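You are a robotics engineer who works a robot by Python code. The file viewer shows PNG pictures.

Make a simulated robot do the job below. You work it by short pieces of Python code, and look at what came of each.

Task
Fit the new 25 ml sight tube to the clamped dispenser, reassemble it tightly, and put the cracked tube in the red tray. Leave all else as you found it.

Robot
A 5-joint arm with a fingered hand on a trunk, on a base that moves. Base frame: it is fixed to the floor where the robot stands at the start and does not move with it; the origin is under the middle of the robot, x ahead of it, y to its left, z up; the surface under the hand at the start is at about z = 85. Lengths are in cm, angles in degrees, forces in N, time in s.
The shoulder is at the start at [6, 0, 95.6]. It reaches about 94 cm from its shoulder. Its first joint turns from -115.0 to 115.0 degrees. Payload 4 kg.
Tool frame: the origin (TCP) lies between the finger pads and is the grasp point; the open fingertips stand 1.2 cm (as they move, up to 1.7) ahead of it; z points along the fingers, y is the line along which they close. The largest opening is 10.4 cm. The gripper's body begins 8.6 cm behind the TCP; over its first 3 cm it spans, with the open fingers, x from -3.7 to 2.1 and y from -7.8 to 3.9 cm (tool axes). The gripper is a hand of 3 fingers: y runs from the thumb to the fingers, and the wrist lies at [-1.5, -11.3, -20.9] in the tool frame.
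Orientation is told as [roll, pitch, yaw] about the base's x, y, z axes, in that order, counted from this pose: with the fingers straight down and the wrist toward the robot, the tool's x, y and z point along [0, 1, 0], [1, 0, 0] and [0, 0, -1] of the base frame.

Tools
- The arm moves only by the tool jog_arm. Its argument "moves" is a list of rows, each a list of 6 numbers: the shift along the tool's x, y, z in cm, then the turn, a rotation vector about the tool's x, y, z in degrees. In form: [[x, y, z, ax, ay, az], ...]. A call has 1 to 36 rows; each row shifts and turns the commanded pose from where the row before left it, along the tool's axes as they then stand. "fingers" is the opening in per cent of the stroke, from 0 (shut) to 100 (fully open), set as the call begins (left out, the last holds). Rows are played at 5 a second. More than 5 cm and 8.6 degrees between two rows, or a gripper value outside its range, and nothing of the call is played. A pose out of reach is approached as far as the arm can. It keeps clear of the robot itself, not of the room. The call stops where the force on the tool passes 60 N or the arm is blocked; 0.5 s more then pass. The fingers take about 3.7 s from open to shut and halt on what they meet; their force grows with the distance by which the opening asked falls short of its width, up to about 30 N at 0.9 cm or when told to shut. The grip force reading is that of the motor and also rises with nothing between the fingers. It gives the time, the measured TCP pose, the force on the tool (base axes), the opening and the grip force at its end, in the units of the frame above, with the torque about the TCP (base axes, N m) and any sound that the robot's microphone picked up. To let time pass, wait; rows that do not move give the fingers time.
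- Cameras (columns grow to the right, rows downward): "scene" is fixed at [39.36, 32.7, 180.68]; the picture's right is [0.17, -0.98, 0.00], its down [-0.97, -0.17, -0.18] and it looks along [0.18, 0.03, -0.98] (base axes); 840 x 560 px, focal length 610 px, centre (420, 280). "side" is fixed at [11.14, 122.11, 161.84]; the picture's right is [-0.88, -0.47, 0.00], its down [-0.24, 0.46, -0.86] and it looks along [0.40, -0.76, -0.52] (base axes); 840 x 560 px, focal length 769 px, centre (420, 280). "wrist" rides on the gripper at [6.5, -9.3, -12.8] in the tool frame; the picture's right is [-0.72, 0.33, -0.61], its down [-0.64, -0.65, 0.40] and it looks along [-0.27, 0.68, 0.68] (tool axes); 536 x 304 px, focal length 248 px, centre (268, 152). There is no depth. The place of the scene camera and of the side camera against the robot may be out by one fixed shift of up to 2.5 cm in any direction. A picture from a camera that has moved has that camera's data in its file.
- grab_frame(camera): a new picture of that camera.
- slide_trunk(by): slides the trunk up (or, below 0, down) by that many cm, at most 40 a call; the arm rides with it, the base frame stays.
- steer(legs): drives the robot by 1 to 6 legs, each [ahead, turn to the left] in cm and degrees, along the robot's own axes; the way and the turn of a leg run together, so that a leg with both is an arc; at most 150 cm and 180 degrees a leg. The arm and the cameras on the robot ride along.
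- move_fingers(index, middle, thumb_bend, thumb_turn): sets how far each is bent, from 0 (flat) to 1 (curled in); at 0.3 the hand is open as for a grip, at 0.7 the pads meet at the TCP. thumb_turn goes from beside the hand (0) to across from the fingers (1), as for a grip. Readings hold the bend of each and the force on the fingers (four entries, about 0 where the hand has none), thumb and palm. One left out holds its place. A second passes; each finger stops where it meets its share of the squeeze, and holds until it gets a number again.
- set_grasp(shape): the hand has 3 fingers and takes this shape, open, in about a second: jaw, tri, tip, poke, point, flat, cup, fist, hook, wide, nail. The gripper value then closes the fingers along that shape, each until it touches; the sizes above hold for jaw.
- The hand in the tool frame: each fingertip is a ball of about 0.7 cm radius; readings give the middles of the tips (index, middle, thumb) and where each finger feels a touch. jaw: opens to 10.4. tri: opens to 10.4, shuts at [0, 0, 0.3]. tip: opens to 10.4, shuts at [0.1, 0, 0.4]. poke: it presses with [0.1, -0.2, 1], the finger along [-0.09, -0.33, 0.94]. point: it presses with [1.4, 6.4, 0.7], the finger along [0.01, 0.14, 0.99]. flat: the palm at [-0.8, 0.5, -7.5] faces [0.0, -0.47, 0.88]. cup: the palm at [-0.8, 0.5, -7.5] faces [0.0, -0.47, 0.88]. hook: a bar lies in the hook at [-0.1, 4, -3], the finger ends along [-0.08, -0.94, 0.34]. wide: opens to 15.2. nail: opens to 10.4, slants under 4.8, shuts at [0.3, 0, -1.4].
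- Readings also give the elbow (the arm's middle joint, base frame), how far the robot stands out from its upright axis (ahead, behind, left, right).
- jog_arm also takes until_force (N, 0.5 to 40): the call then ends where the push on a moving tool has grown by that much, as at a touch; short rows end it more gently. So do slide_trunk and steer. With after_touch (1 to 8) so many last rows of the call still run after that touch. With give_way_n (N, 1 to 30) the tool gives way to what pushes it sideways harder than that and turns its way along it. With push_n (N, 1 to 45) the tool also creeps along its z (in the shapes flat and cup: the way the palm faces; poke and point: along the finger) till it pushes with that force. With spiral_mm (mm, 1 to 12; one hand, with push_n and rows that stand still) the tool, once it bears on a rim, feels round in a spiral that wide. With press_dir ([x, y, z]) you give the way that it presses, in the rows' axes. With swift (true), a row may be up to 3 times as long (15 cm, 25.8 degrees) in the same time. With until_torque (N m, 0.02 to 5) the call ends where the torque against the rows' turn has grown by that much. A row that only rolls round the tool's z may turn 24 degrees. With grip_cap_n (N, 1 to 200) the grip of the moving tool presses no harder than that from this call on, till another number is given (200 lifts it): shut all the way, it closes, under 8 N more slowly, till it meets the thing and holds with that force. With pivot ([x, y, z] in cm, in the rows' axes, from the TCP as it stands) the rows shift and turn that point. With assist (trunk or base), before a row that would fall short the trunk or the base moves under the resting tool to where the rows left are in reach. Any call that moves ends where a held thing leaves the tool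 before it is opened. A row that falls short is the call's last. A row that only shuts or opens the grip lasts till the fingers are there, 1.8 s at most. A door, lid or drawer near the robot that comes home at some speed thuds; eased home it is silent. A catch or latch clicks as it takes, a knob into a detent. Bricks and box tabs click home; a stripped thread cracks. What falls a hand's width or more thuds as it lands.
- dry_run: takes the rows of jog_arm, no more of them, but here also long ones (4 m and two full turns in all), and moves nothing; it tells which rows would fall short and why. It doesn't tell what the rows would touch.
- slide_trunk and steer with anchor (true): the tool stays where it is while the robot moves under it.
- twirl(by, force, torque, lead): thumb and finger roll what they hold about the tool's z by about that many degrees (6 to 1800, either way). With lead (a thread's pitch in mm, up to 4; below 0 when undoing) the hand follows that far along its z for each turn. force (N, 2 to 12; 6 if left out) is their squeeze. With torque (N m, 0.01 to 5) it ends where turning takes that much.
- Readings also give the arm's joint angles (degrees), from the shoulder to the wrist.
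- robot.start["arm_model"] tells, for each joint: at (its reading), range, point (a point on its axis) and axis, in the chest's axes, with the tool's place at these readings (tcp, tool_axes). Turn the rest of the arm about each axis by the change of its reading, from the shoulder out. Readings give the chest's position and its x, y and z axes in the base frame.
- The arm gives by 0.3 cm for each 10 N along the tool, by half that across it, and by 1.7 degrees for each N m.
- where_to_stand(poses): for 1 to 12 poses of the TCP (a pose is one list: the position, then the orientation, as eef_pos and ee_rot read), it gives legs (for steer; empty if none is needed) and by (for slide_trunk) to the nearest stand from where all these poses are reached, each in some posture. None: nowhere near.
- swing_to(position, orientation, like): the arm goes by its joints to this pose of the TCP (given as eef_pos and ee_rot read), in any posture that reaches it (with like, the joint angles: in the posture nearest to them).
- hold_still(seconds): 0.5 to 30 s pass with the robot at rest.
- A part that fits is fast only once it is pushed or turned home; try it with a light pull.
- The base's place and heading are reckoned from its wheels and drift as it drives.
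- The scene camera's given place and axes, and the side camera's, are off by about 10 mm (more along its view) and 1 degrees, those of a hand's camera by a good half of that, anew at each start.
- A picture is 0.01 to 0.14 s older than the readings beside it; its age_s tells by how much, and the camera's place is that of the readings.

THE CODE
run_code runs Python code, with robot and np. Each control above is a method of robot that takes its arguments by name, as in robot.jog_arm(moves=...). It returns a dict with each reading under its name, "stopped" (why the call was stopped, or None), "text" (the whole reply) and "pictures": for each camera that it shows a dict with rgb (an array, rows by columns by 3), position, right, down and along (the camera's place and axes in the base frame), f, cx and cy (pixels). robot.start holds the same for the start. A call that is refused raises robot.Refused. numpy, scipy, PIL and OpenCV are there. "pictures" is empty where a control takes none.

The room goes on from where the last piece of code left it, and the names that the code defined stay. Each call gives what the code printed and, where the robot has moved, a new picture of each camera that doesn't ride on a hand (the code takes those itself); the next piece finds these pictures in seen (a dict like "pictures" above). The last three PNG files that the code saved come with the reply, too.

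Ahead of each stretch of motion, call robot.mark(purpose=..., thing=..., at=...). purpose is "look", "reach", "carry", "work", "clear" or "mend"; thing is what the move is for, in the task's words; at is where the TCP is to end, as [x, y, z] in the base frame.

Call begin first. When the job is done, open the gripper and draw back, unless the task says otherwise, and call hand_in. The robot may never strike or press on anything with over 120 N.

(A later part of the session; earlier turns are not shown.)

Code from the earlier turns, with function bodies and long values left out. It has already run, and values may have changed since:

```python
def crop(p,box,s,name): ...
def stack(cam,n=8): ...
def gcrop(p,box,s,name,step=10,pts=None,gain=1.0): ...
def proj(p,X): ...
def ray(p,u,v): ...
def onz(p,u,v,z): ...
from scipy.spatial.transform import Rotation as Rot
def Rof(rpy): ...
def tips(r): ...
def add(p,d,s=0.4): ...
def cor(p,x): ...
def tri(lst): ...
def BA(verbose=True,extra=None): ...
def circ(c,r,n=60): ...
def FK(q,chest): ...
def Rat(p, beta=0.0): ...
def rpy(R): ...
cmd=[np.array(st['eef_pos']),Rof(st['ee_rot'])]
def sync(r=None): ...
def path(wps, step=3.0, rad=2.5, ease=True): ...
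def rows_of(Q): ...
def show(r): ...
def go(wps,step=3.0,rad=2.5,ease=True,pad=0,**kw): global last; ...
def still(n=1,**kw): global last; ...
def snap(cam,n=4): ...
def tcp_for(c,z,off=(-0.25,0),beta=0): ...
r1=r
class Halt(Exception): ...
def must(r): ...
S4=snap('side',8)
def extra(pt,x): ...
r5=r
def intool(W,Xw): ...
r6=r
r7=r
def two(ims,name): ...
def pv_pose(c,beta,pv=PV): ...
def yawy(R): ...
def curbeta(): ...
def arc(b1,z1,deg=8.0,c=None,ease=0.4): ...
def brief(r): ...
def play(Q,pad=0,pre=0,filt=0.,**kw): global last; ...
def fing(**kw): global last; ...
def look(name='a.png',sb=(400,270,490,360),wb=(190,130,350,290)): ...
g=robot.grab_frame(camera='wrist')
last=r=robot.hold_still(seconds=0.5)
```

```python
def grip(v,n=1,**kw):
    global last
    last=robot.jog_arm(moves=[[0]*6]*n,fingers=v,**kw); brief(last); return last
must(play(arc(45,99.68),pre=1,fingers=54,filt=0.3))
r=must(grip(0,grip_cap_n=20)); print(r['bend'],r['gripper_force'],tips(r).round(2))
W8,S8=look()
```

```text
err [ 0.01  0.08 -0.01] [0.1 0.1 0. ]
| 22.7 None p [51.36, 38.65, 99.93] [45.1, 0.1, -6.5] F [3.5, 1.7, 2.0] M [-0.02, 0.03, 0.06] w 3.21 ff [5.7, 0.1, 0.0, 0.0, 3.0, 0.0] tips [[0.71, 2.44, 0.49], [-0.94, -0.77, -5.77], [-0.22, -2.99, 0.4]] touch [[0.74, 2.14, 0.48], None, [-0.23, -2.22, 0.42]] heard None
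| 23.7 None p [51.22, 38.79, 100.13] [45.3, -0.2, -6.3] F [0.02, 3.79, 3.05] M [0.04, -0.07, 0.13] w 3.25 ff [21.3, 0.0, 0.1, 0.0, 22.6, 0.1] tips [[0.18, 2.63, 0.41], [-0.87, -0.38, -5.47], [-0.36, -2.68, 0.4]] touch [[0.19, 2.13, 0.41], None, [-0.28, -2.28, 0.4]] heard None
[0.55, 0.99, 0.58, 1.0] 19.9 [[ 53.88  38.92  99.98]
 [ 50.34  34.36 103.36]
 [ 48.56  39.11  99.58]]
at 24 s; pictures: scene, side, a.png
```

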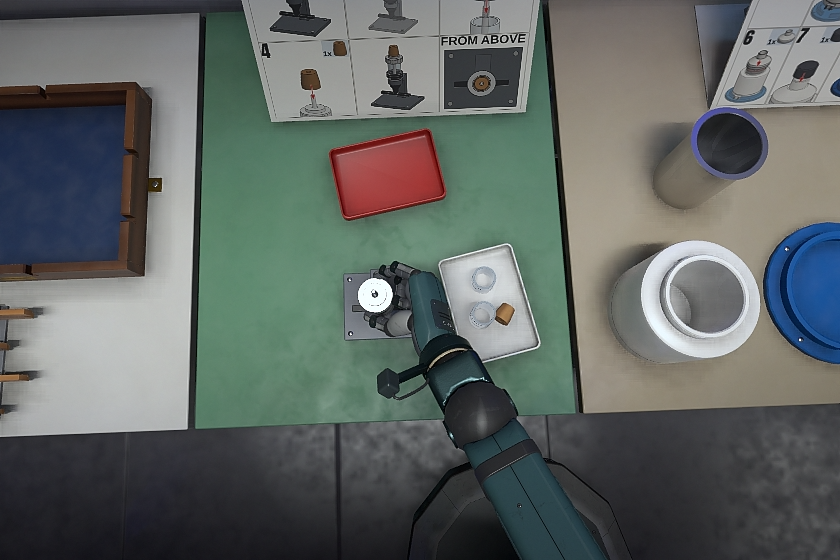

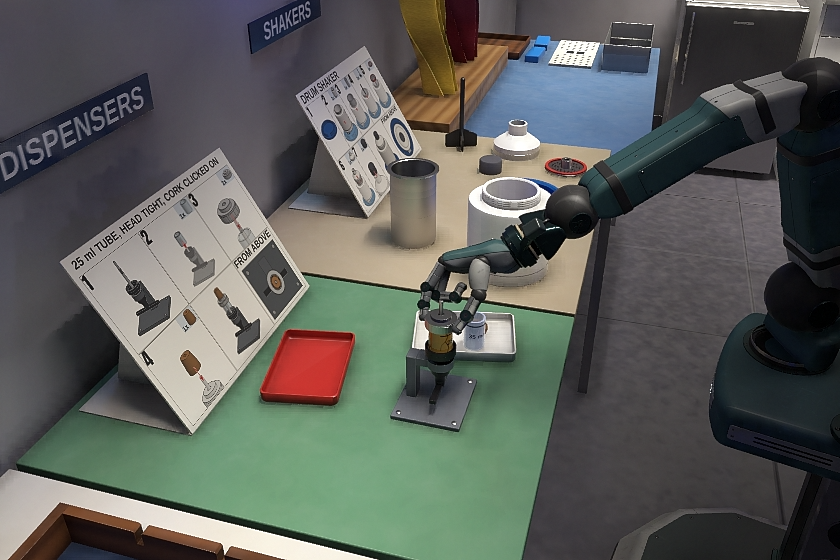

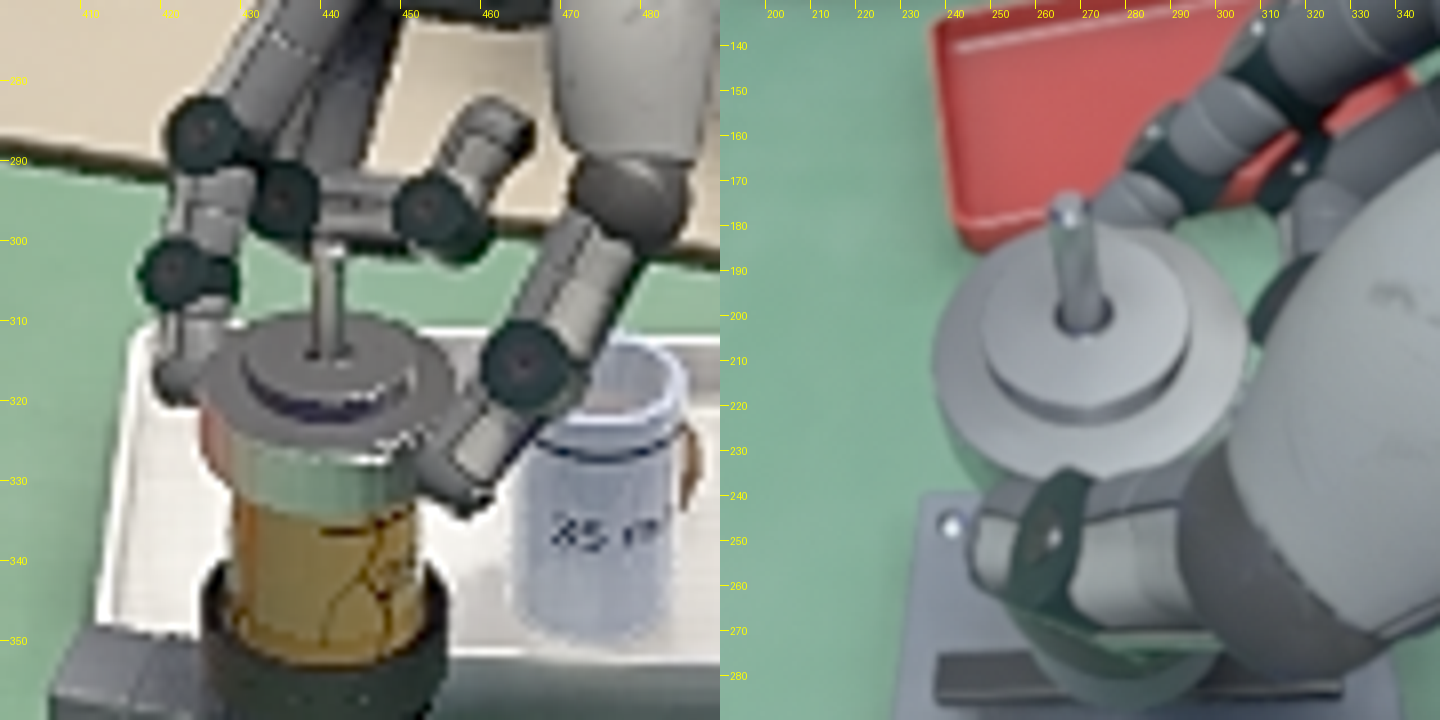

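```python
r=must(play(arc(0,99.72,deg=6),pad=0)); print(r['bend'],r['gripper_force'],tips(r).round(2))
W9,S9=look()
```

```text
err [-0.13  0.17  0.08] [ 0.4 -0.  -0.4]
| 26.6 None p [51.22, 39.05, 100.15] [0.3, -0.3, 38.8] F [-6.4, 5.5, -0.4] M [0.28, -0.06, 0.03] w 3.2 ff [21.6, 0.0, 0.1, 0.0, 21.8, 0.0] tips [[0.36, 2.34, 0.43], [-0.9, -0.15, -5.86], [-0.78, -2.66, 0.27]] touch [[0.29, 2.03, 0.36], None, [-0.81, -2.27, 0.37]] heard None
[0.56, 1.0, 0.57, 1.0] 20.2 [[ 52.82  40.8   99.73]
 [ 51.66  38.21 106.  ]
 [ 49.64  36.78  99.86]]
at 27 s; pictures: scene, side, a.png
```

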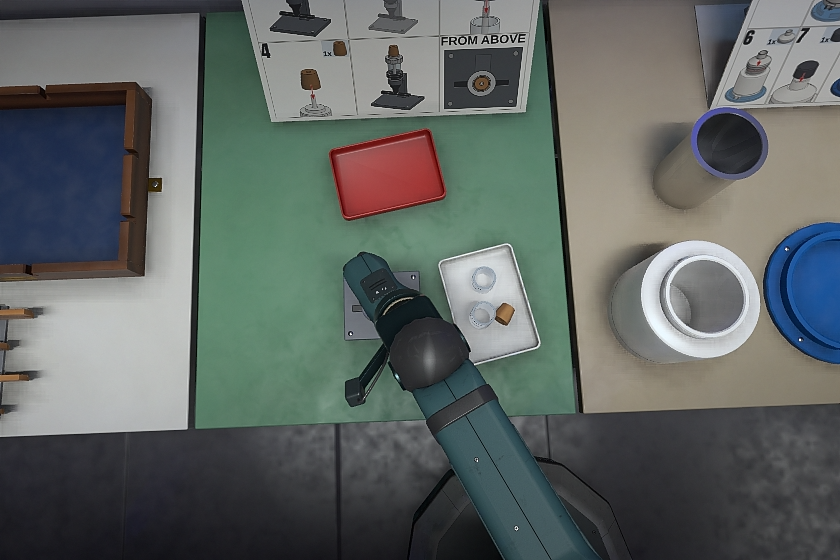

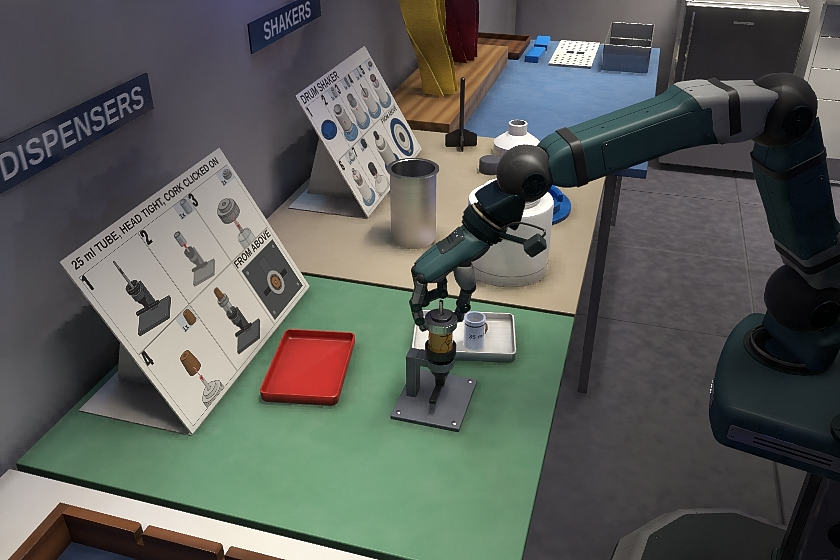

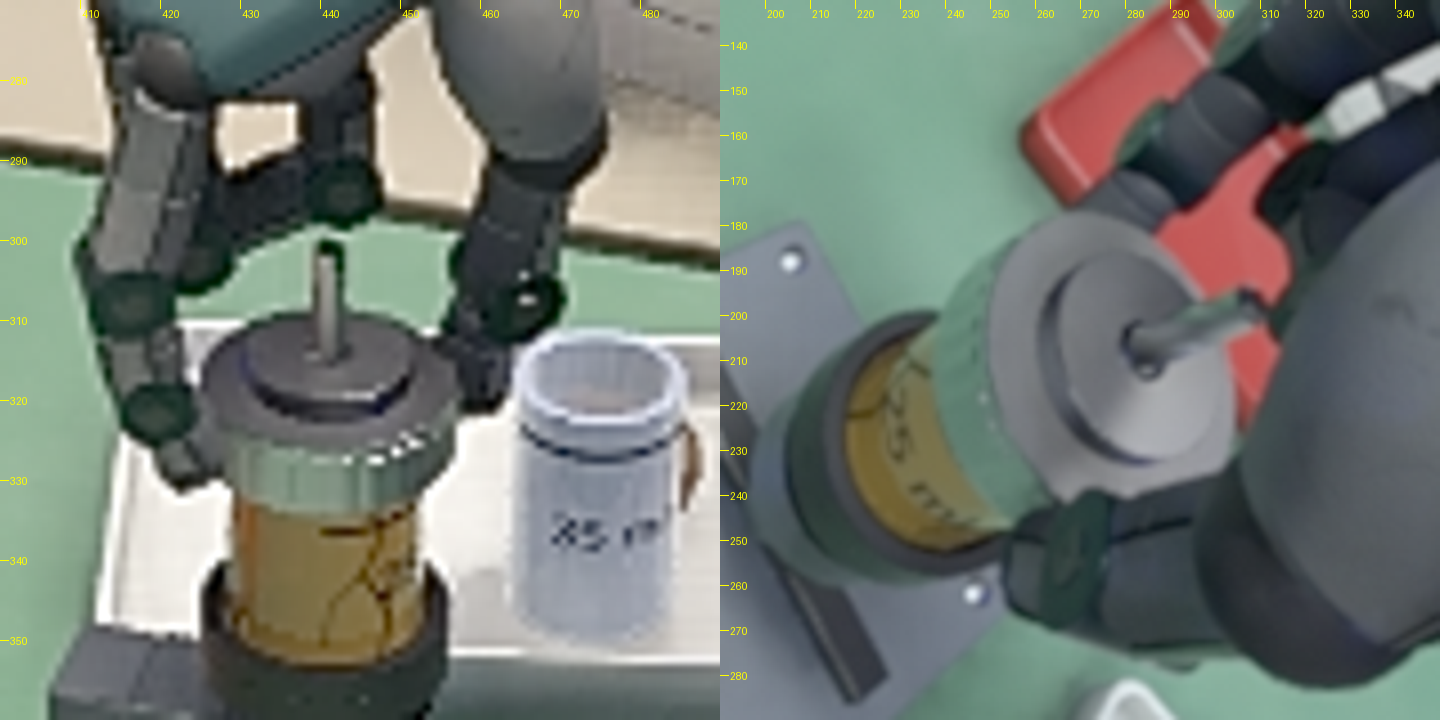

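```python
r=must(play(arc(-38,99.80,deg=7),pad=2,grip_cap_n=8)); print(r['bend'],r['gripper_force'],tips(r).round(2))
W10,S10=look()
import cv2
def headrise(S,ref=S4,box=(432,316,450,334)):
    a=cv2.cvtColor(np.float32(ref['rgb']),cv2.COLOR_RGB2GRAY); b=cv2.cvtColor(np.float32(S['rgb']),cv2.COLOR_RGB2GRAY)
    return a[box[1]-10:box[3]+6,438:445].mean(1).round(),b[box[1]-10:box[3]+6,438:445].mean(1).round()
print(*headrise(S10),sep='\n')
```

```text
err [-0.05  0.04 -0.07] [ 0.1  0.1 -0. ]
| 29.2 None p [51.03, 38.96, 99.99] [-37.9, -0.1, 81.8] F [-3.41, -1.14, -1.93] M [0.14, 0.08, -0.06] w 3.33 ff [9.5, 0.1, 0.0, 0.0, 11.8, 0.1] tips [[0.07, 2.6, 0.41], [-0.9, -0.15, -5.86], [-0.24, -2.89, 0.46]] touch [[0.1, 2.23, 0.36], None, [-0.32, -2.3, 0.36]] heard None
[0.55, 1.0, 0.57, 1.0] 8.0 [[ 51.6   41.51  99.63]
 [ 48.15  39.21 105.17]
 [ 51.08  36.03  99.77]]
[108. 109.  96.  54.  56.  51.  50.  46.  34.  32.  47.  48.  51.  55.
  41.  39.  38.  61.  55.  48.  76. 121.  94.  96.  97.  97.  98. 101.
  91.  80.  34.  80.  76.  75.]
[ 71.  55.  48.  45.  41.  32.  30.  28.  24.  19.  19.  45. 101.  89.
  75.  70.  49.  35.  41.  52.  27.  21.  19.  21.  29.  57.  72.  76.
  77.  83.  34.  80.  76.  75.]
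at 29 s; pictures: scene, side, a.png
```

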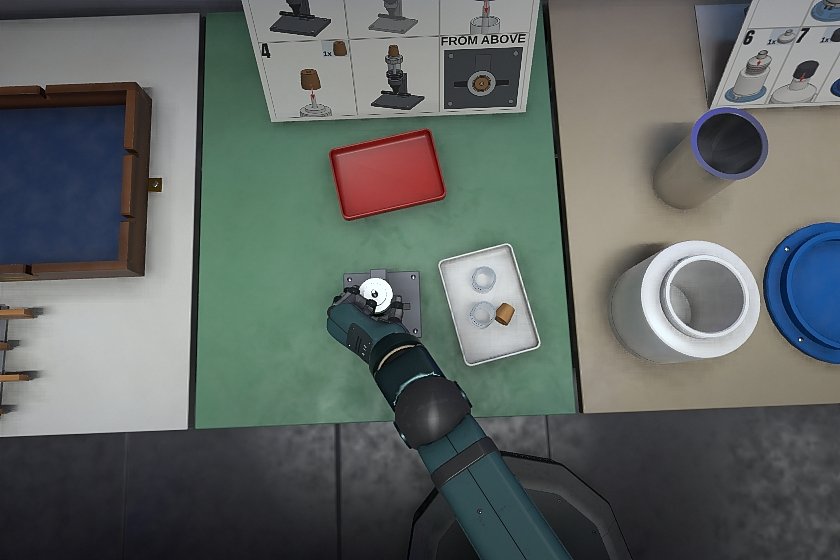

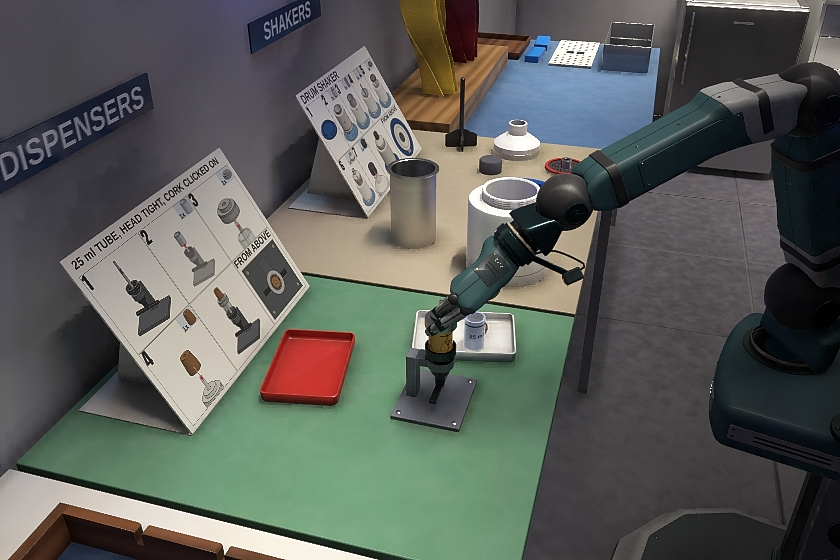

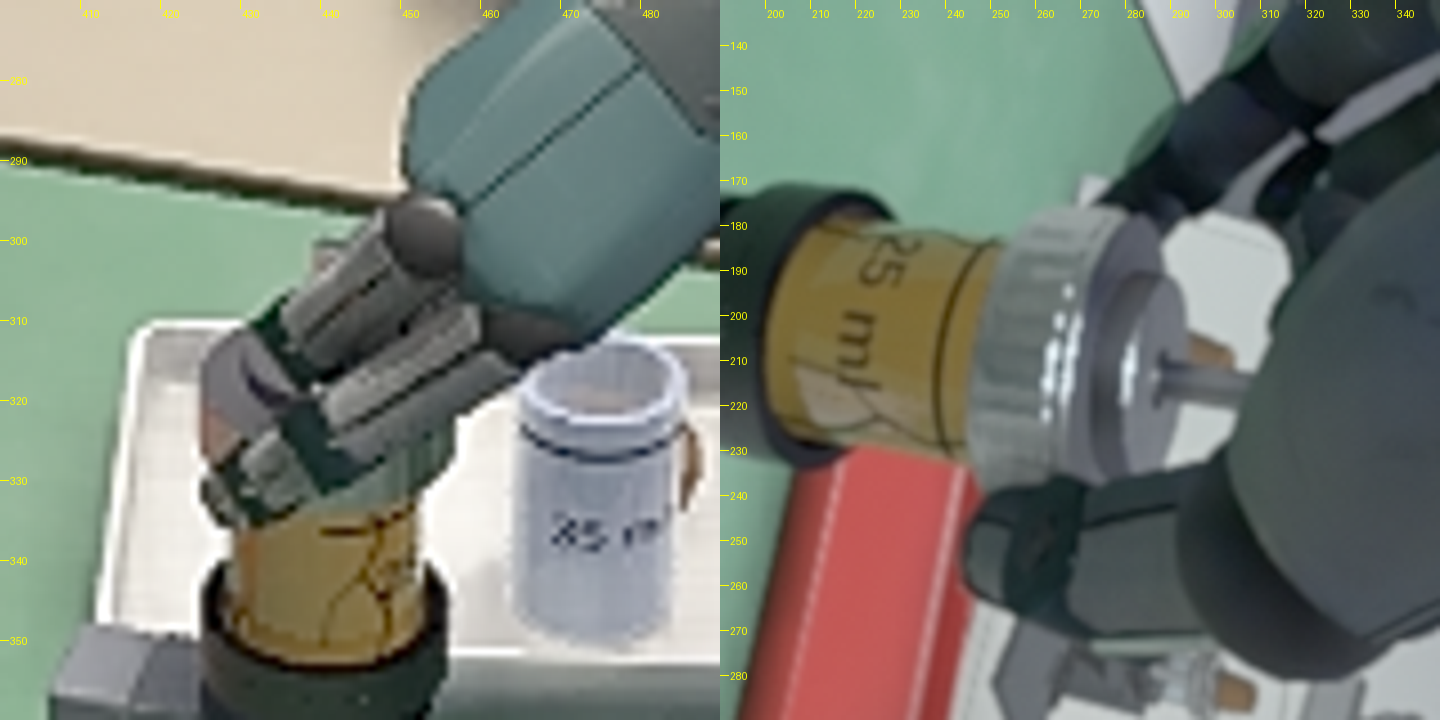

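```python
r=must(grip(52)); print(r['bend'])
```

```text
| 30.5 None p [51.15, 39.14, 99.95] [-38.1, 0.0, 81.9] F [-0.66, -0.64, -0.51] M [-0.02, 0.01, -0.01] w 5.73 ff [0.0, 0.0, 0.0, 0.0, 0.0, 0.0] tips [[0.01, 3.51, 0.36], [-0.86, -0.41, -4.79], [-0.06, -3.59, 0.33]] touch None heard None
[0.48, 0.93, 0.47, 1.0]
at 31 s; pictures: scene, side
```

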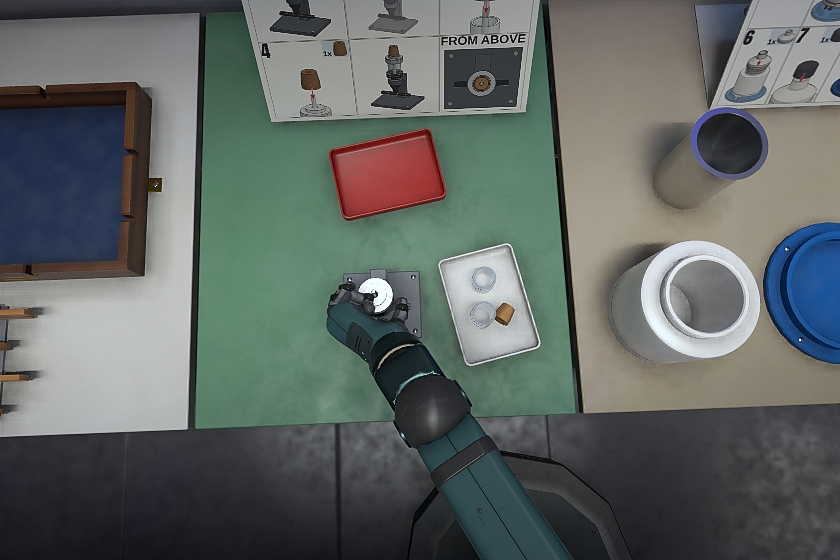

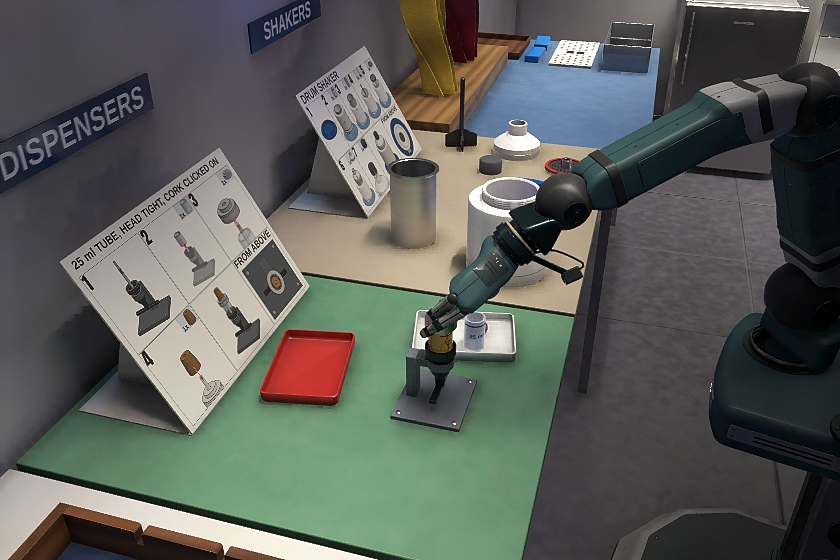

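```python
def hop(Q,h=1.2):
    Q=Q.copy(); b0=curbeta(); b1=Q[-1,3]; lo,hi=min(b0,b1),max(b0,b1)
    Q[:,2]+=np.interp(Q[:,3],[lo,min(lo+7,-20),2,hi],[0,h,h,0]); return Q
shots=[W10]; zp=99.72
def unstroke(z,pull=0.25):
    must(play(hop(arc(42,z,deg=8.3,ease=0.3)),filt=0.25))
    r=must(grip(0,grip_cap_n=8)); print('   tips',tips(r)[[0,2]].round(2).tolist())
    r=must(play(arc(-42,z+pull,deg=8.3,ease=0.3),pad=2)); print('   tips',tips(r)[[0,2]].round(2).tolist())
    shots.append(snap('wrist',3)); return r
unstroke(99.72)
def strip(l,name='a.png'): two([gcrop(s,(220,165,300,250),6,None,gain=1.4) for s in l],name)
strip(shots)
```

```text
err [-0.05  0.06 -0.03] [-0.1 -0.1  0.1]
| 34.4 None p [51.31, 38.64, 99.96] [41.9, -0.1, -4.7] F [-0.2, 1.0, -0.1] M [0.01, 0.0, -0.01] w 5.5 ff [0.0, 0.1, 0.0, 0.1, 0.1, 0.1] tips [[-0.02, 3.39, 0.35], [-0.88, -0.45, -4.72], [0.02, -3.46, 0.29]] touch None heard None
| 35.9 None p [51.33, 38.65, 99.95] [41.9, -0.1, -4.7] F [0.58, 0.02, 0.07] M [-0.01, 0.02, -0.03] w 3.77 ff [8.0, 0.1, 0.0, 0.1, 7.5, 0.1] tips [[-0.04, 2.61, 0.45], [-0.89, -0.42, -5.17], [-0.06, -2.93, 0.36]] touch [[0.02, 2.13, 0.48], None, [-0.05, -2.3, 0.29]] heard None
   tips [[53.95, 38.71, 99.59], [48.43, 39.09, 99.64]]
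  err [ 0.1   0.03 -0.03] [-0.1  0.2 -0.1]
| 40.1 None p [51.16, 38.94, 100.19] [-41.8, 0.1, 84.4] F [0.36, 2.47, -3.77] M [-0.01, 0.0, -0.04] w 3.76 ff [8.6, 0.0, 0.0, 0.0, 6.8, 0.0] tips [[-0.04, 2.61, 0.45], [-0.88, -0.18, -5.88], [-0.06, -2.93, 0.36]] touch [[0.11, 2.18, 0.38], None, [-0.13, -2.33, 0.35]] heard None
   tips [[51.74, 41.5, 99.88], [51.16, 36.0, 99.97]]
at 40 s; pictures: scene, side, a.png
```

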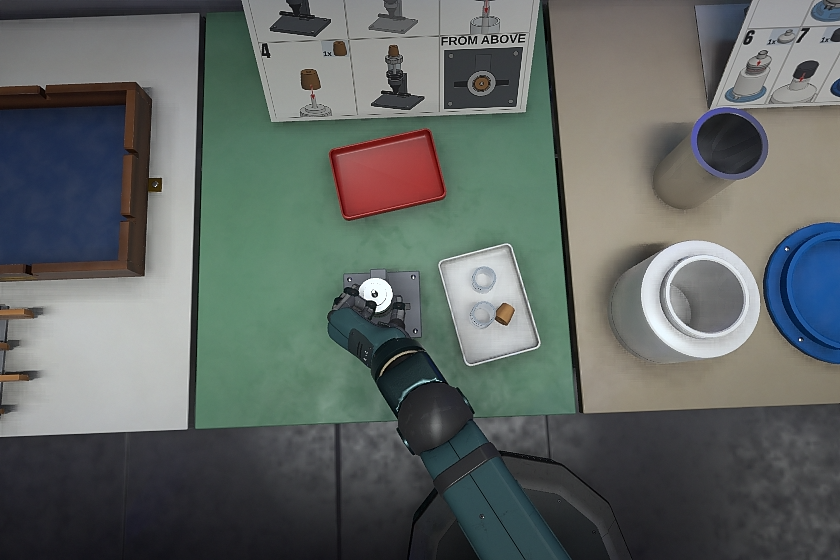

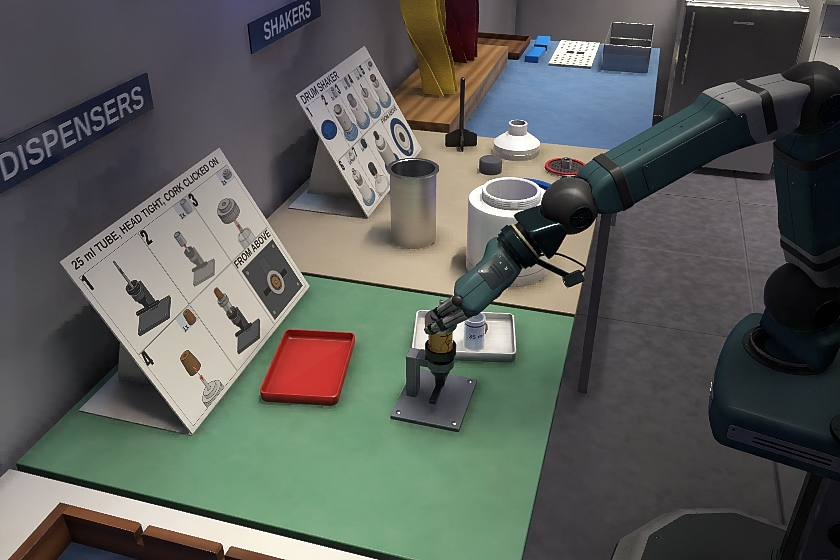

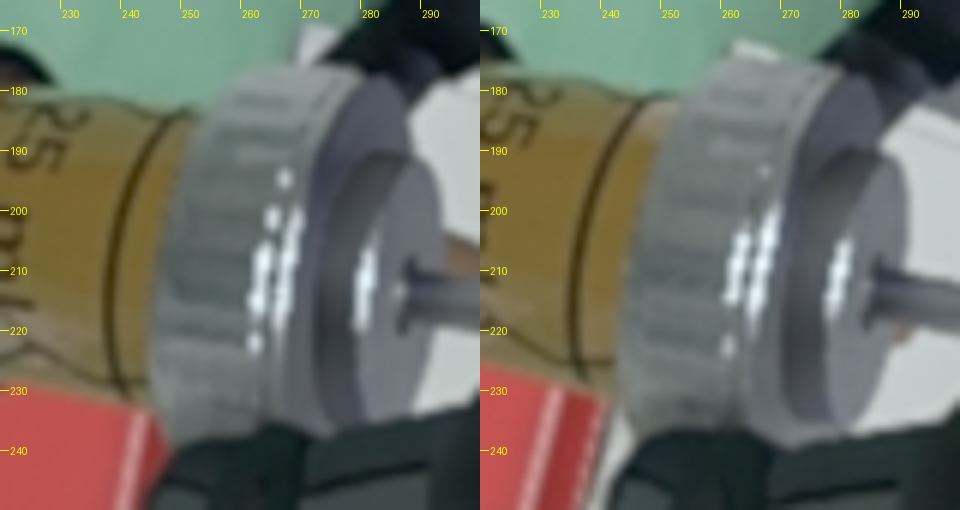

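```python
def gap(W):
    a=np.asarray(W['rgb'],float); out=[]
    for v in range(202,216):
        row=a[v,218:262]; y=row[:,0]-row[:,2]; l=row[:,0]
        i=np.argmin(l[6:26]-0.5*(l[4:24]+l[8:28]))+6; d=(l[i-1]-l[i+1])/(2*(l[i-1]-2*l[i]+l[i+1])+1e-9)
        hi=y[i+3:i+6].mean(); j=i+4
        while j<len(y)-1 and y[j]>hi/2: j+=1
        out.append(j-1+(y[j-1]-hi/2)/(y[j-1]-y[j]+1e-9)-(i+d))
    return float(np.median(out))
print([gap(s) for s in shots]); g1=gap(shots[1]); nstroke=2
def run_un(n):
    global nstroke
    for i in range(n):
        z=99.80+np.clip((gap(shots[-1])-g1)/14.5,0,1.2)
        must(grip(52)); r=unstroke(z); nstroke+=1
        print('STROKE',nstroke,'z',round(z,2),'gap',gap(shots[-1]),'Fz',r['mean force'][2])
        if r['mean force'][2]>-1.6 or gap(shots[-1])-gap(shots[-2])>1.8: print('maybe free'); break
run_un(3); strip(shots[-3:])
```

```text
[7.077775525370923, 8.091238293272504]
| 42.2 None p [51.27, 38.88, 100.2] [-41.8, 0.2, 84.4] F [-0.12, 0.49, -0.21] M [-0.01, 0.0, 0.01] w 5.41 ff [0.0, 0.0, 0.1, 0.0, 0.0, 0.0] tips [[-0.01, 3.41, 0.33], [-0.86, -0.35, -4.74], [0.07, -3.52, 0.34]] touch None heard None
  err [ 0.13 -0.12  0.01] [ 0.2 -0.1 -0.3]
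| 46.4 None p [51.49, 38.46, 100.08] [42.2, -0.1, -5.1] F [0.1, -0.1, 0.6] M [0.02, 0.0, 0.01] w 5.4 ff [0.0, 0.0, 0.1, 0.0, 0.0, 0.0] tips [[-0.01, 3.41, 0.33], [-0.91, -0.39, -4.64], [0.07, -3.52, 0.34]] touch None heard None
| 47.9 None p [51.53, 38.48, 100.06] [42.2, -0.2, -5.0] F [0.06, 0.05, 0.03] M [0.02, -0.03, 0.02] w 3.94 ff [8.4, 0.0, 0.0, 0.1, 8.1, 0.0] tips [[0.07, 2.33, 0.38], [-0.85, -0.48, -5.23], [0.03, -3.15, 0.35]] touch [[0.0, 1.84, 0.4], None, [-0.05, -2.62, 0.22]] heard None
   tips [[53.88, 38.58, 99.83], [48.42, 39.01, 99.81]]
  err [ 0.06  0.13 -0.21] [-0.1  0.   0. ]
| 52.2 None p [51.12, 39.04, 100.09] [-42.0, 0.1, 84.5] F [0.77, 3.48, -1.71] M [0.06, 0.05, -0.02] w 3.73 ff [8.8, 0.1, 0.0, 0.1, 6.1, 0.0] tips [[0.08, 2.52, 0.48], [-0.88, -0.37, -5.88], [0.01, -3.01, 0.32]] touch [[0.07, 2.09, 0.36], None, [-0.04, -2.4, 0.28]] heard None
   tips [[51.62, 41.52, 99.68], [51.04, 36.02, 99.85]]
STROKE 3 z 99.8 gap 8.702372758138614 Fz -1.71
| 53.5 None p [51.17, 38.95, 100.27] [-41.9, 0.0, 84.2] F [-0.11, 0.8, -0.6] M [0.04, 0.01, -0.05] w 5.49 ff [0.0, 0.0, 0.0, 0.0, 0.0, 0.0] tips [[0.02, 3.52, 0.35], [-0.97, -0.34, -4.75], [0.06, -3.46, 0.34]] touch None heard None
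  err [0.02 0.01 0.05] [-0.1  0.2  0. ]
| 57.5 None p [51.38, 38.59, 100.17] [41.9, 0.2, -4.8] F [-0.2, 0.0, -0.9] M [-0.01, 0.04, -0.02] w 5.5 ff [0.1, 0.1, 0.0, 0.0, 0.0, 0.0] tips [[-0.05, 3.41, 0.35], [-0.94, -0.49, -4.7], [0.06, -3.46, 0.34]] touch None heard None
| 59.0 None p [51.39, 38.58, 100.16] [41.7, 0.2, -4.9] F [-0.53, 0.08, 0.26] M [0.02, 0.02, -0.01] w 4.07 ff [7.3, 0.0, 0.0, 0.1, 8.2, 0.1] tips [[0.02, 2.49, 0.47], [-0.87, -0.41, -5.2], [0.03, -2.98, 0.25]] touch [[0.09, 2.1, 0.35], None, [0.0, -2.53, 0.15]] heard None
   tips [[53.9, 38.69, 99.81], [48.44, 39.02, 100.0]]
  err [ 0.08 -0.03 -0.22] [ 0.1 -0.1 -0.2]
| 63.2 None p [51.14, 38.88, 100.12] [-42.1, -0.1, 84.3] F [1.55, 3.16, -0.17] M [0.0, 0.04, -0.04] w 4.01 ff [9.4, 0.0, 0.0, 0.0, 5.6, 0.0] tips [[-0.05, 2.62, 0.42], [-0.95, -0.21, -5.81], [0.0, -2.8, 0.31]] touch [[0.05, 2.27, 0.41], None, [0.01, -2.39, 0.35]] heard None
   tips [[51.72, 41.46, 99.85], [51.07, 36.07, 99.89]]
STROKE 4 z 99.84 gap 9.186465740624547 Fz -0.17
maybe free
at 63 s; pictures: scene, side, a.png
```

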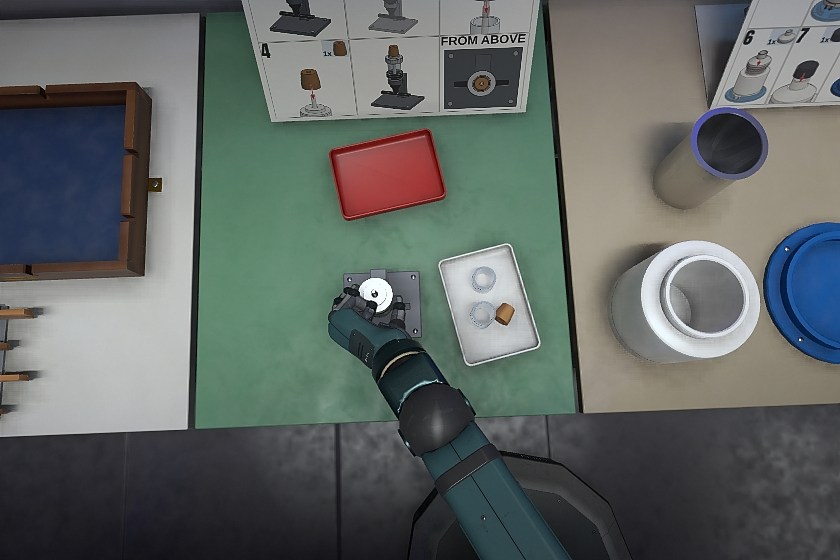

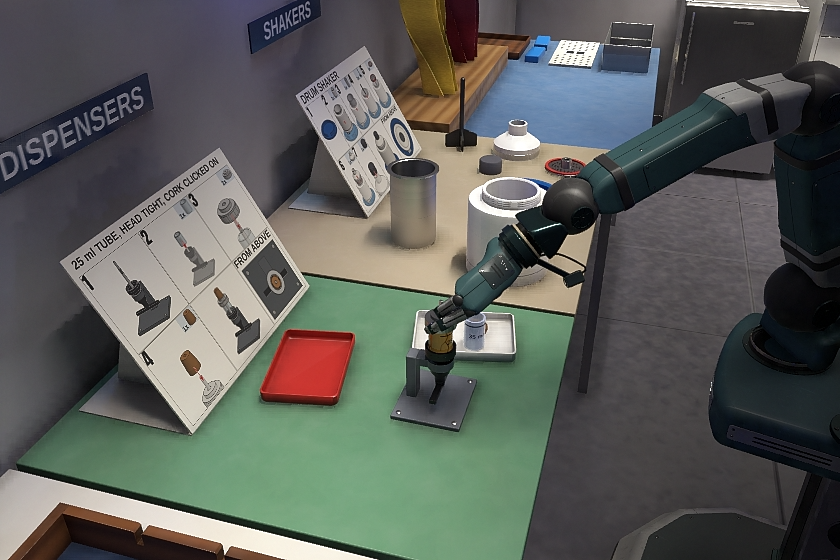

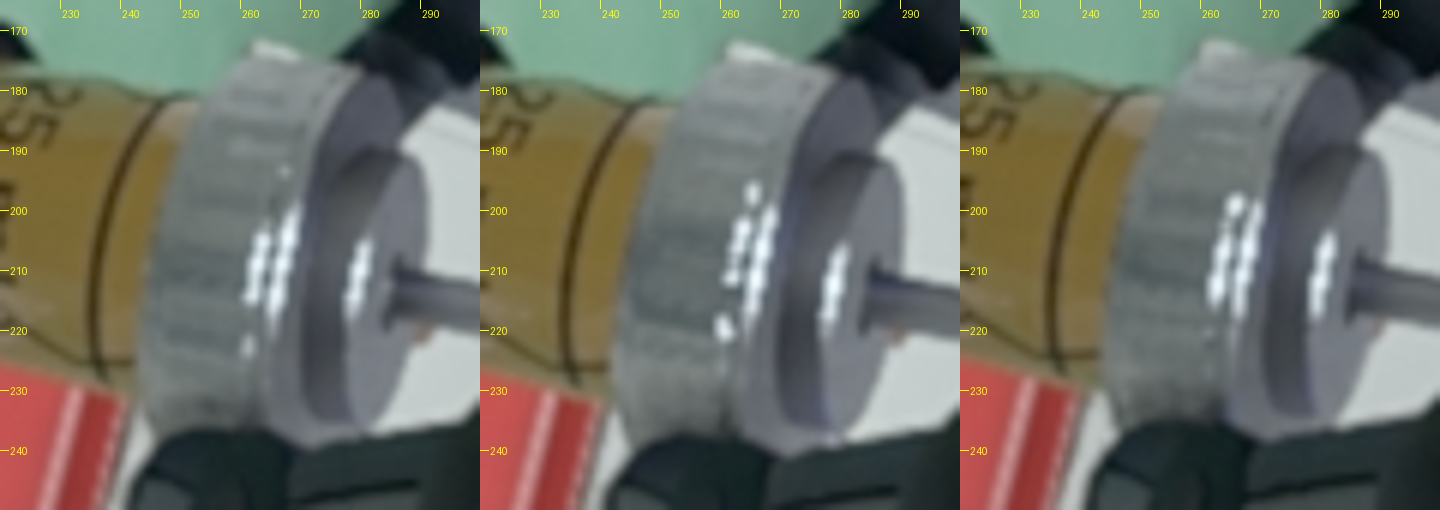

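```python
def run_un(n):
    global nstroke
    for i in range(n):
        z=99.72+np.clip((gap(shots[-1])-g1)/14.5,0,1.2)
        must(grip(52)); r=unstroke(z,0.48); nstroke+=1
        print('STROKE',nstroke,'z',round(z,2),'gap',gap(shots[-1]),'Fz',r['mean force'][2])
        if r['mean force'][2]>-1.0 or gap(shots[-1])-gap(shots[-2])>1.6: print('maybe free'); break
run_un(4); strip(shots[-3:])
```

```text
| 64.5 None p [51.04, 38.84, 100.23] [-42.1, -0.2, 84.5] F [0.71, 1.04, -0.39] M [0.0, 0.0, 0.0] w 5.41 ff [0.1, 0.0, 0.1, 0.0, 0.0, 0.1] tips [[-0.01, 3.38, 0.4], [-0.97, -0.42, -4.75], [0.07, -3.46, 0.28]] touch None heard None
  err [ 0.11  0.11 -0.05] [-0.1  0.3 -0.1]
| 68.6 None p [51.47, 38.69, 100.02] [41.9, 0.3, -4.9] F [0.9, 0.2, 0.7] M [0.0, -0.02, -0.04] w 5.4 ff [0.0, 0.0, 0.0, 0.0, 0.0, 0.1] tips [[-0.01, 3.38, 0.4], [-0.91, -0.31, -4.84], [0.07, -3.46, 0.28]] touch None heard None
| 70.1 None p [51.48, 38.66, 100.02] [41.8, 0.2, -4.9] F [0.21, 0.02, -0.1] M [0.01, 0.05, -0.01] w 3.79 ff [7.6, 0.1, 0.0, 0.0, 7.1, 0.0] tips [[-0.04, 2.44, 0.33], [-0.89, -0.3, -5.25], [0.03, -3.0, 0.29]] touch [[0.06, 2.15, 0.54], None, [0.02, -2.56, 0.28]] heard None
   tips [[53.93, 38.64, 99.74], [48.51, 39.13, 99.83]]
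  err [ 0.33  0.14 -0.14] [-0.2 -0.1  0.2]
| 74.2 None p [51.39, 39.05, 100.38] [-42.1, 0.2, 84.7] F [4.96, 1.66, -2.57] M [0.05, 0.02, -0.05] w 3.63 ff [8.3, 0.1, 0.0, 0.0, 6.5, 0.0] tips [[-0.13, 2.54, 0.37], [-0.77, -0.2, -5.92], [-0.12, -2.86, 0.34]] touch [[-0.02, 2.07, 0.25], None, [0.07, -2.39, 0.18]] heard None
   tips [[51.97, 41.55, 100.18], [51.44, 36.17, 100.22]]
STROKE 5 z 99.8 gap 9.517380583210274 Fz -2.57
| 76.3 None p [51.36, 39.08, 100.42] [-42.2, 0.4, 84.8] F [0.7, -0.08, -0.13] M [0.01, -0.02, -0.02] w 5.68 ff [0.0, 0.0, 0.0, 0.0, 0.1, 0.1] tips [[-0.02, 3.51, 0.42], [-0.78, -0.35, -4.83], [-0.01, -3.65, 0.29]] touch None heard None
  err [-0.23  0.01 -0.03] [ 0.1 -0.1  0.1]
| 80.4 None p [51.13, 38.59, 100.06] [42.1, -0.1, -4.7] F [-0.4, 0.4, 0.1] M [-0.04, -0.04, -0.04] w 5.62 ff [0.0, 0.1, 0.0, 0.0, 0.0, 0.1] tips [[-0.02, 3.51, 0.42], [-0.85, -0.31, -4.75], [0.02, -3.49, 0.24]] touch None heard None
| 81.9 None p [51.14, 38.63, 100.04] [42.1, 0.0, -4.7] F [0.72, -0.11, 0.02] M [0.0, 0.0, 0.02] w 3.89 ff [8.3, 0.0, 0.1, 0.0, 6.8, 0.0] tips [[0.06, 2.68, 0.4], [-0.8, -0.3, -5.31], [0.0, -2.83, 0.27]] touch [[-0.13, 2.29, 0.37], None, [0.1, -2.35, 0.44]] heard None
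   tips [[53.84, 38.72, 99.78], [48.33, 39.04, 99.84]]
  err [ 0.13  0.07 -0.05] [-0.1 -0.3  0. ]
| 86.0 None p [51.19, 38.98, 100.5] [-42.3, 0.1, 84.5] F [0.25, 1.94, -4.91] M [0.06, 0.06, -0.01] w 3.88 ff [8.2, 0.0, 0.0, 0.0, 6.3, 0.0] tips [[0.06, 2.68, 0.4], [-0.79, -0.21, -5.83], [0.0, -2.83, 0.27]] touch [[-0.03, 2.24, 0.41], None, [0.0, -2.23, 0.33]] heard None
   tips [[51.67, 41.63, 100.16], [51.1, 36.15, 100.31]]
STROKE 6 z 99.82 gap 9.895331407154162 Fz -4.91
| 87.6 None p [51.2, 38.87, 100.59] [-42.1, 0.2, 84.4] F [-0.16, 0.54, -1.04] M [0.02, -0.01, 0.01] w 5.45 ff [0.1, 0.0, 0.0, 0.1, 0.0, 0.0] tips [[-0.01, 3.31, 0.37], [-0.76, -0.43, -4.92], [-0.03, -3.43, 0.33]] touch None heard None
  err [-0.   -0.15  0.12] [ 0.1 -0.1 -0.2]
| 91.7 None p [51.36, 38.43, 100.24] [42.1, -0.1, -5.0] F [0.5, 0.2, -0.2] M [0.0, -0.02, 0.02] w 5.48 ff [0.0, 0.1, 0.1, 0.0, 0.1, 0.0] tips [[-0.01, 3.31, 0.37], [-0.73, -0.32, -4.69], [-0.03, -3.43, 0.33]] touch None heard None
| 93.2 None p [51.38, 38.48, 100.2] [42.1, -0.1, -4.9] F [0.63, -0.05, 0.02] M [0.03, -0.04, 0.03] w 3.83 ff [8.0, 0.0, 0.1, 0.1, 7.5, 0.0] tips [[-0.01, 2.48, 0.34], [-0.83, -0.26, -5.31], [0.1, -2.96, 0.32]] touch [[0.01, 2.09, 0.38], None, [-0.04, -2.4, 0.33]] heard None
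   tips [[53.87, 38.49, 99.95], [48.46, 39.02, 100.02]]
  err [ 0.22  0.09 -0.14] [-0.1  0.1 -0.2]
| 97.4 None p [51.28, 39.0, 100.43] [-41.9, 0.1, 84.3] F [1.22, 2.5, -2.8] M [0.04, 0.05, 0.0] w 3.8 ff [9.1, 0.1, 0.0, 0.1, 6.2, 0.0] tips [[0.08, 2.68, 0.36], [-0.83, -0.22, -5.88], [-0.03, -2.78, 0.32]] touch [[0.08, 2.2, 0.45], None, [0.05, -2.33, 0.32]] heard None
   tips [[51.73, 41.65, 100.1], [51.24, 36.21, 100.22]]
STROKE 7 z 99.84 gap 10.774603526012571 Fz -2.8
| 98.6 None p [51.11, 38.94, 100.48] [-41.9, 0.1, 84.4] F [0.42, 0.77, -1.23] M [0.04, -0.01, 0.01] w 5.6 ff [0.0, 0.0, 0.1, 0.0, 0.1, 0.0] tips [[-0.02, 3.52, 0.37], [-0.95, -0.4, -4.83], [-0.01, -3.48, 0.29]] touch None heard None
  err [0.14 0.1  0.04] [-0.1  0.2 -0.2]
| 102.7 None p [51.5, 38.68, 100.22] [41.9, 0.2, -5.0] F [0.6, -0.2, 0.1] M [0.03, 0.0, 0.02] w 5.6 ff [0.0, 0.0, 0.0, 0.0, 0.0, 0.1] tips [[-0.02, 3.52, 0.37], [-0.9, -0.39, -4.82], [-0.01, -3.48, 0.29]] touch None heard None
| 104.2 None p [51.53, 38.68, 100.2] [41.8, 0.1, -4.8] F [0.41, -0.03, 0.05] M [0.01, -0.01, -0.03] w 3.81 ff [7.8, 0.0, 0.0, 0.1, 6.7, 0.0] tips [[-0.03, 2.39, 0.42], [-0.87, -0.46, -5.15], [0.0, -3.11, 0.36]] touch [[-0.01, 1.93, 0.41], None, [-0.03, -2.45, 0.29]] heard None
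   tips [[53.93, 38.74, 99.86], [48.45, 39.18, 99.94]]
  err [ 0.14  0.03 -0.15] [ 0.1 -0.1  0.1]
| 108.6 None p [51.2, 38.94, 100.48] [-42.1, -0.1, 84.6] F [1.34, 2.93, -4.35] M [0.03, 0.02, -0.05] w 3.71 ff [9.0, 0.0, 0.1, 0.1, 5.4, 0.0] tips [[-0.01, 2.5, 0.53], [-0.92, -0.22, -5.78], [-0.17, -2.98, 0.28]] touch [[-0.01, 2.13, 0.42], None, [-0.09, -2.35, 0.25]] heard None
   tips [[51.8, 41.4, 100.1], [51.23, 35.94, 100.38]]
STROKE 8 z 99.91 gap 11.361264373712991 Fz -4.35
at 109 s; pictures: scene, side, a.png
```

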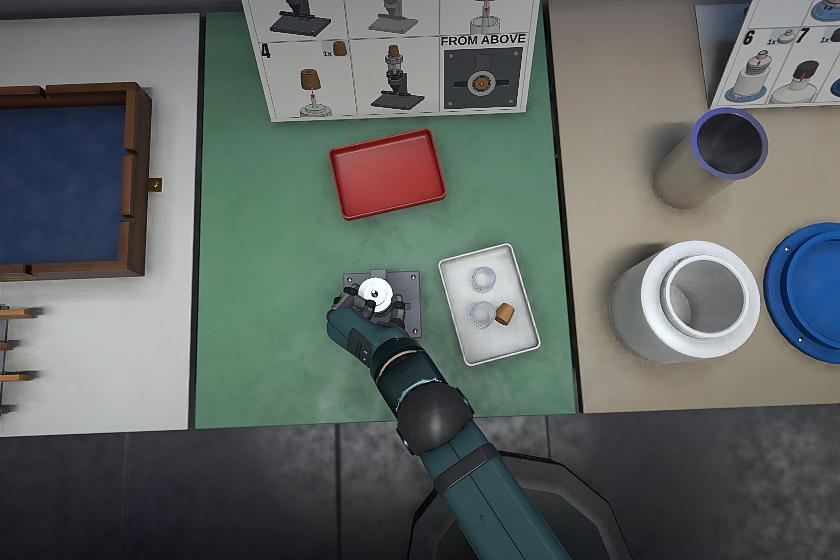

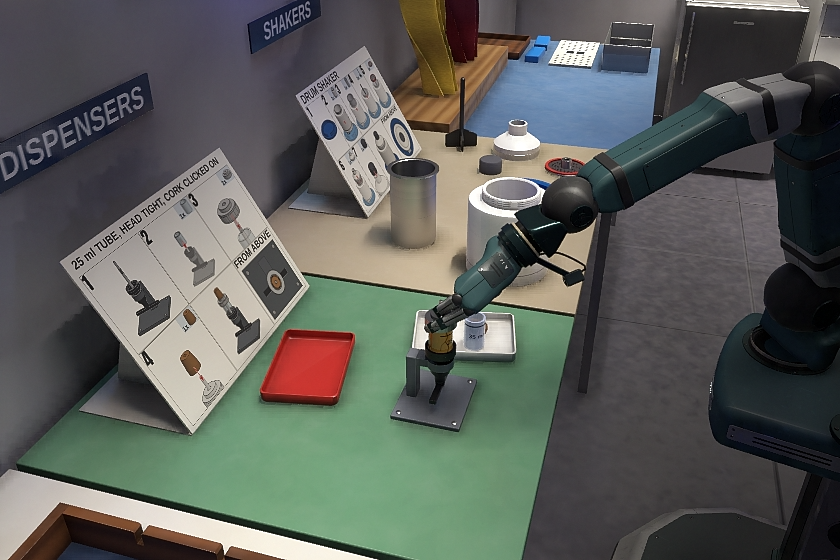

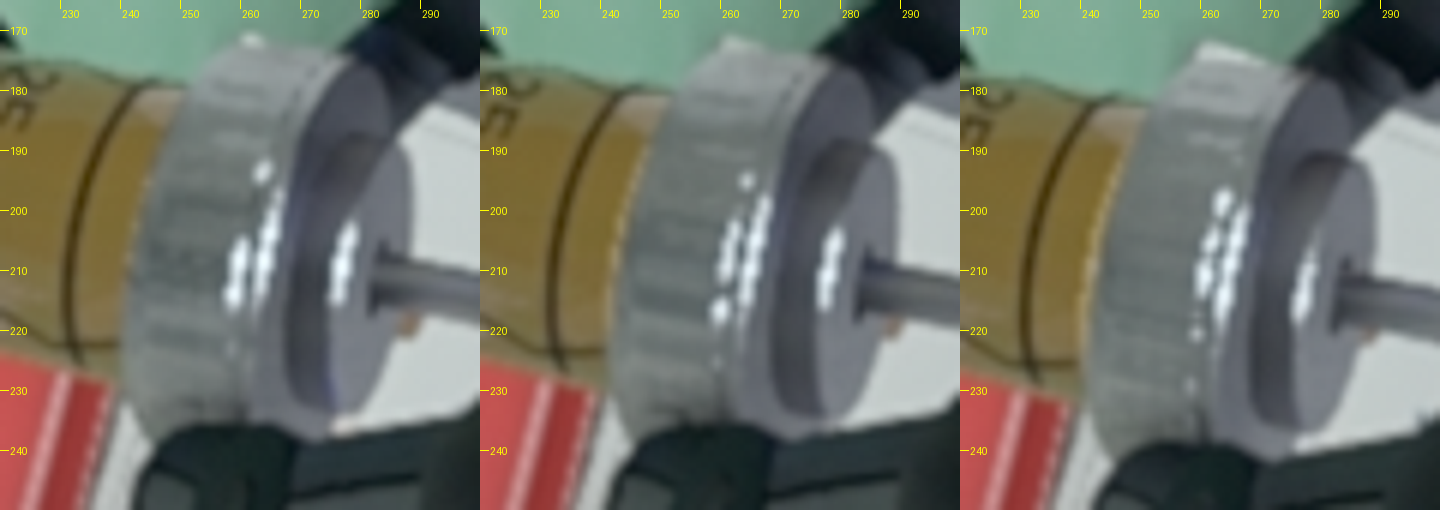

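```python
import io,contextlib
def quiet(f,*a,**k):
    b=io.StringIO()
    try:
        with contextlib.redirect_stdout(b): f(*a,**k)
    finally:
        L=b.getvalue().splitlines()
        print('\n'.join([l for l in L[:-5] if l.startswith(('STROKE','maybe')) or ('heard' in l and 'heard None' not in l)]+L[-5:]))
quiet(run_un,5); strip(shots[-3:])
```

```text
STROKE 9 z 99.95 gap 11.972923089533325 Fz -3.99
STROKE 10 z 99.99 gap 12.368457375371706 Fz -3.55
STROKE 11 z 100.01 gap 12.537826705328712 Fz -4.02
STROKE 12 z 100.03 gap 12.610171303703712 Fz -2.74
   tips [[54.03, 38.6, 99.87], [48.31, 38.94, 100.01]]
  err [0.09 0.16 0.01] [-0.1 -0.2  0.1]
| 165.3 None p [51.15, 39.07, 100.77] [-42.2, 0.1, 84.6] F [2.21, -0.84, -4.54] M [0.0, 0.04, -0.04] w 4.01 ff [7.0, 0.0, 0.0, 0.0, 7.7, 0.0] tips [[0.07, 2.59, 0.39], [-0.81, -0.23, -5.83], [0.13, -2.94, 0.3]] touch [[0.03, 2.09, 0.25], None, [-0.04, -2.38, 0.34]] heard None
   tips [[51.6, 41.63, 100.43], [50.98, 36.13, 100.47]]
STROKE 13 z 100.03 gap 12.73991000469816 Fz -4.54
at 165 s; pictures: scene, side, a.png
```

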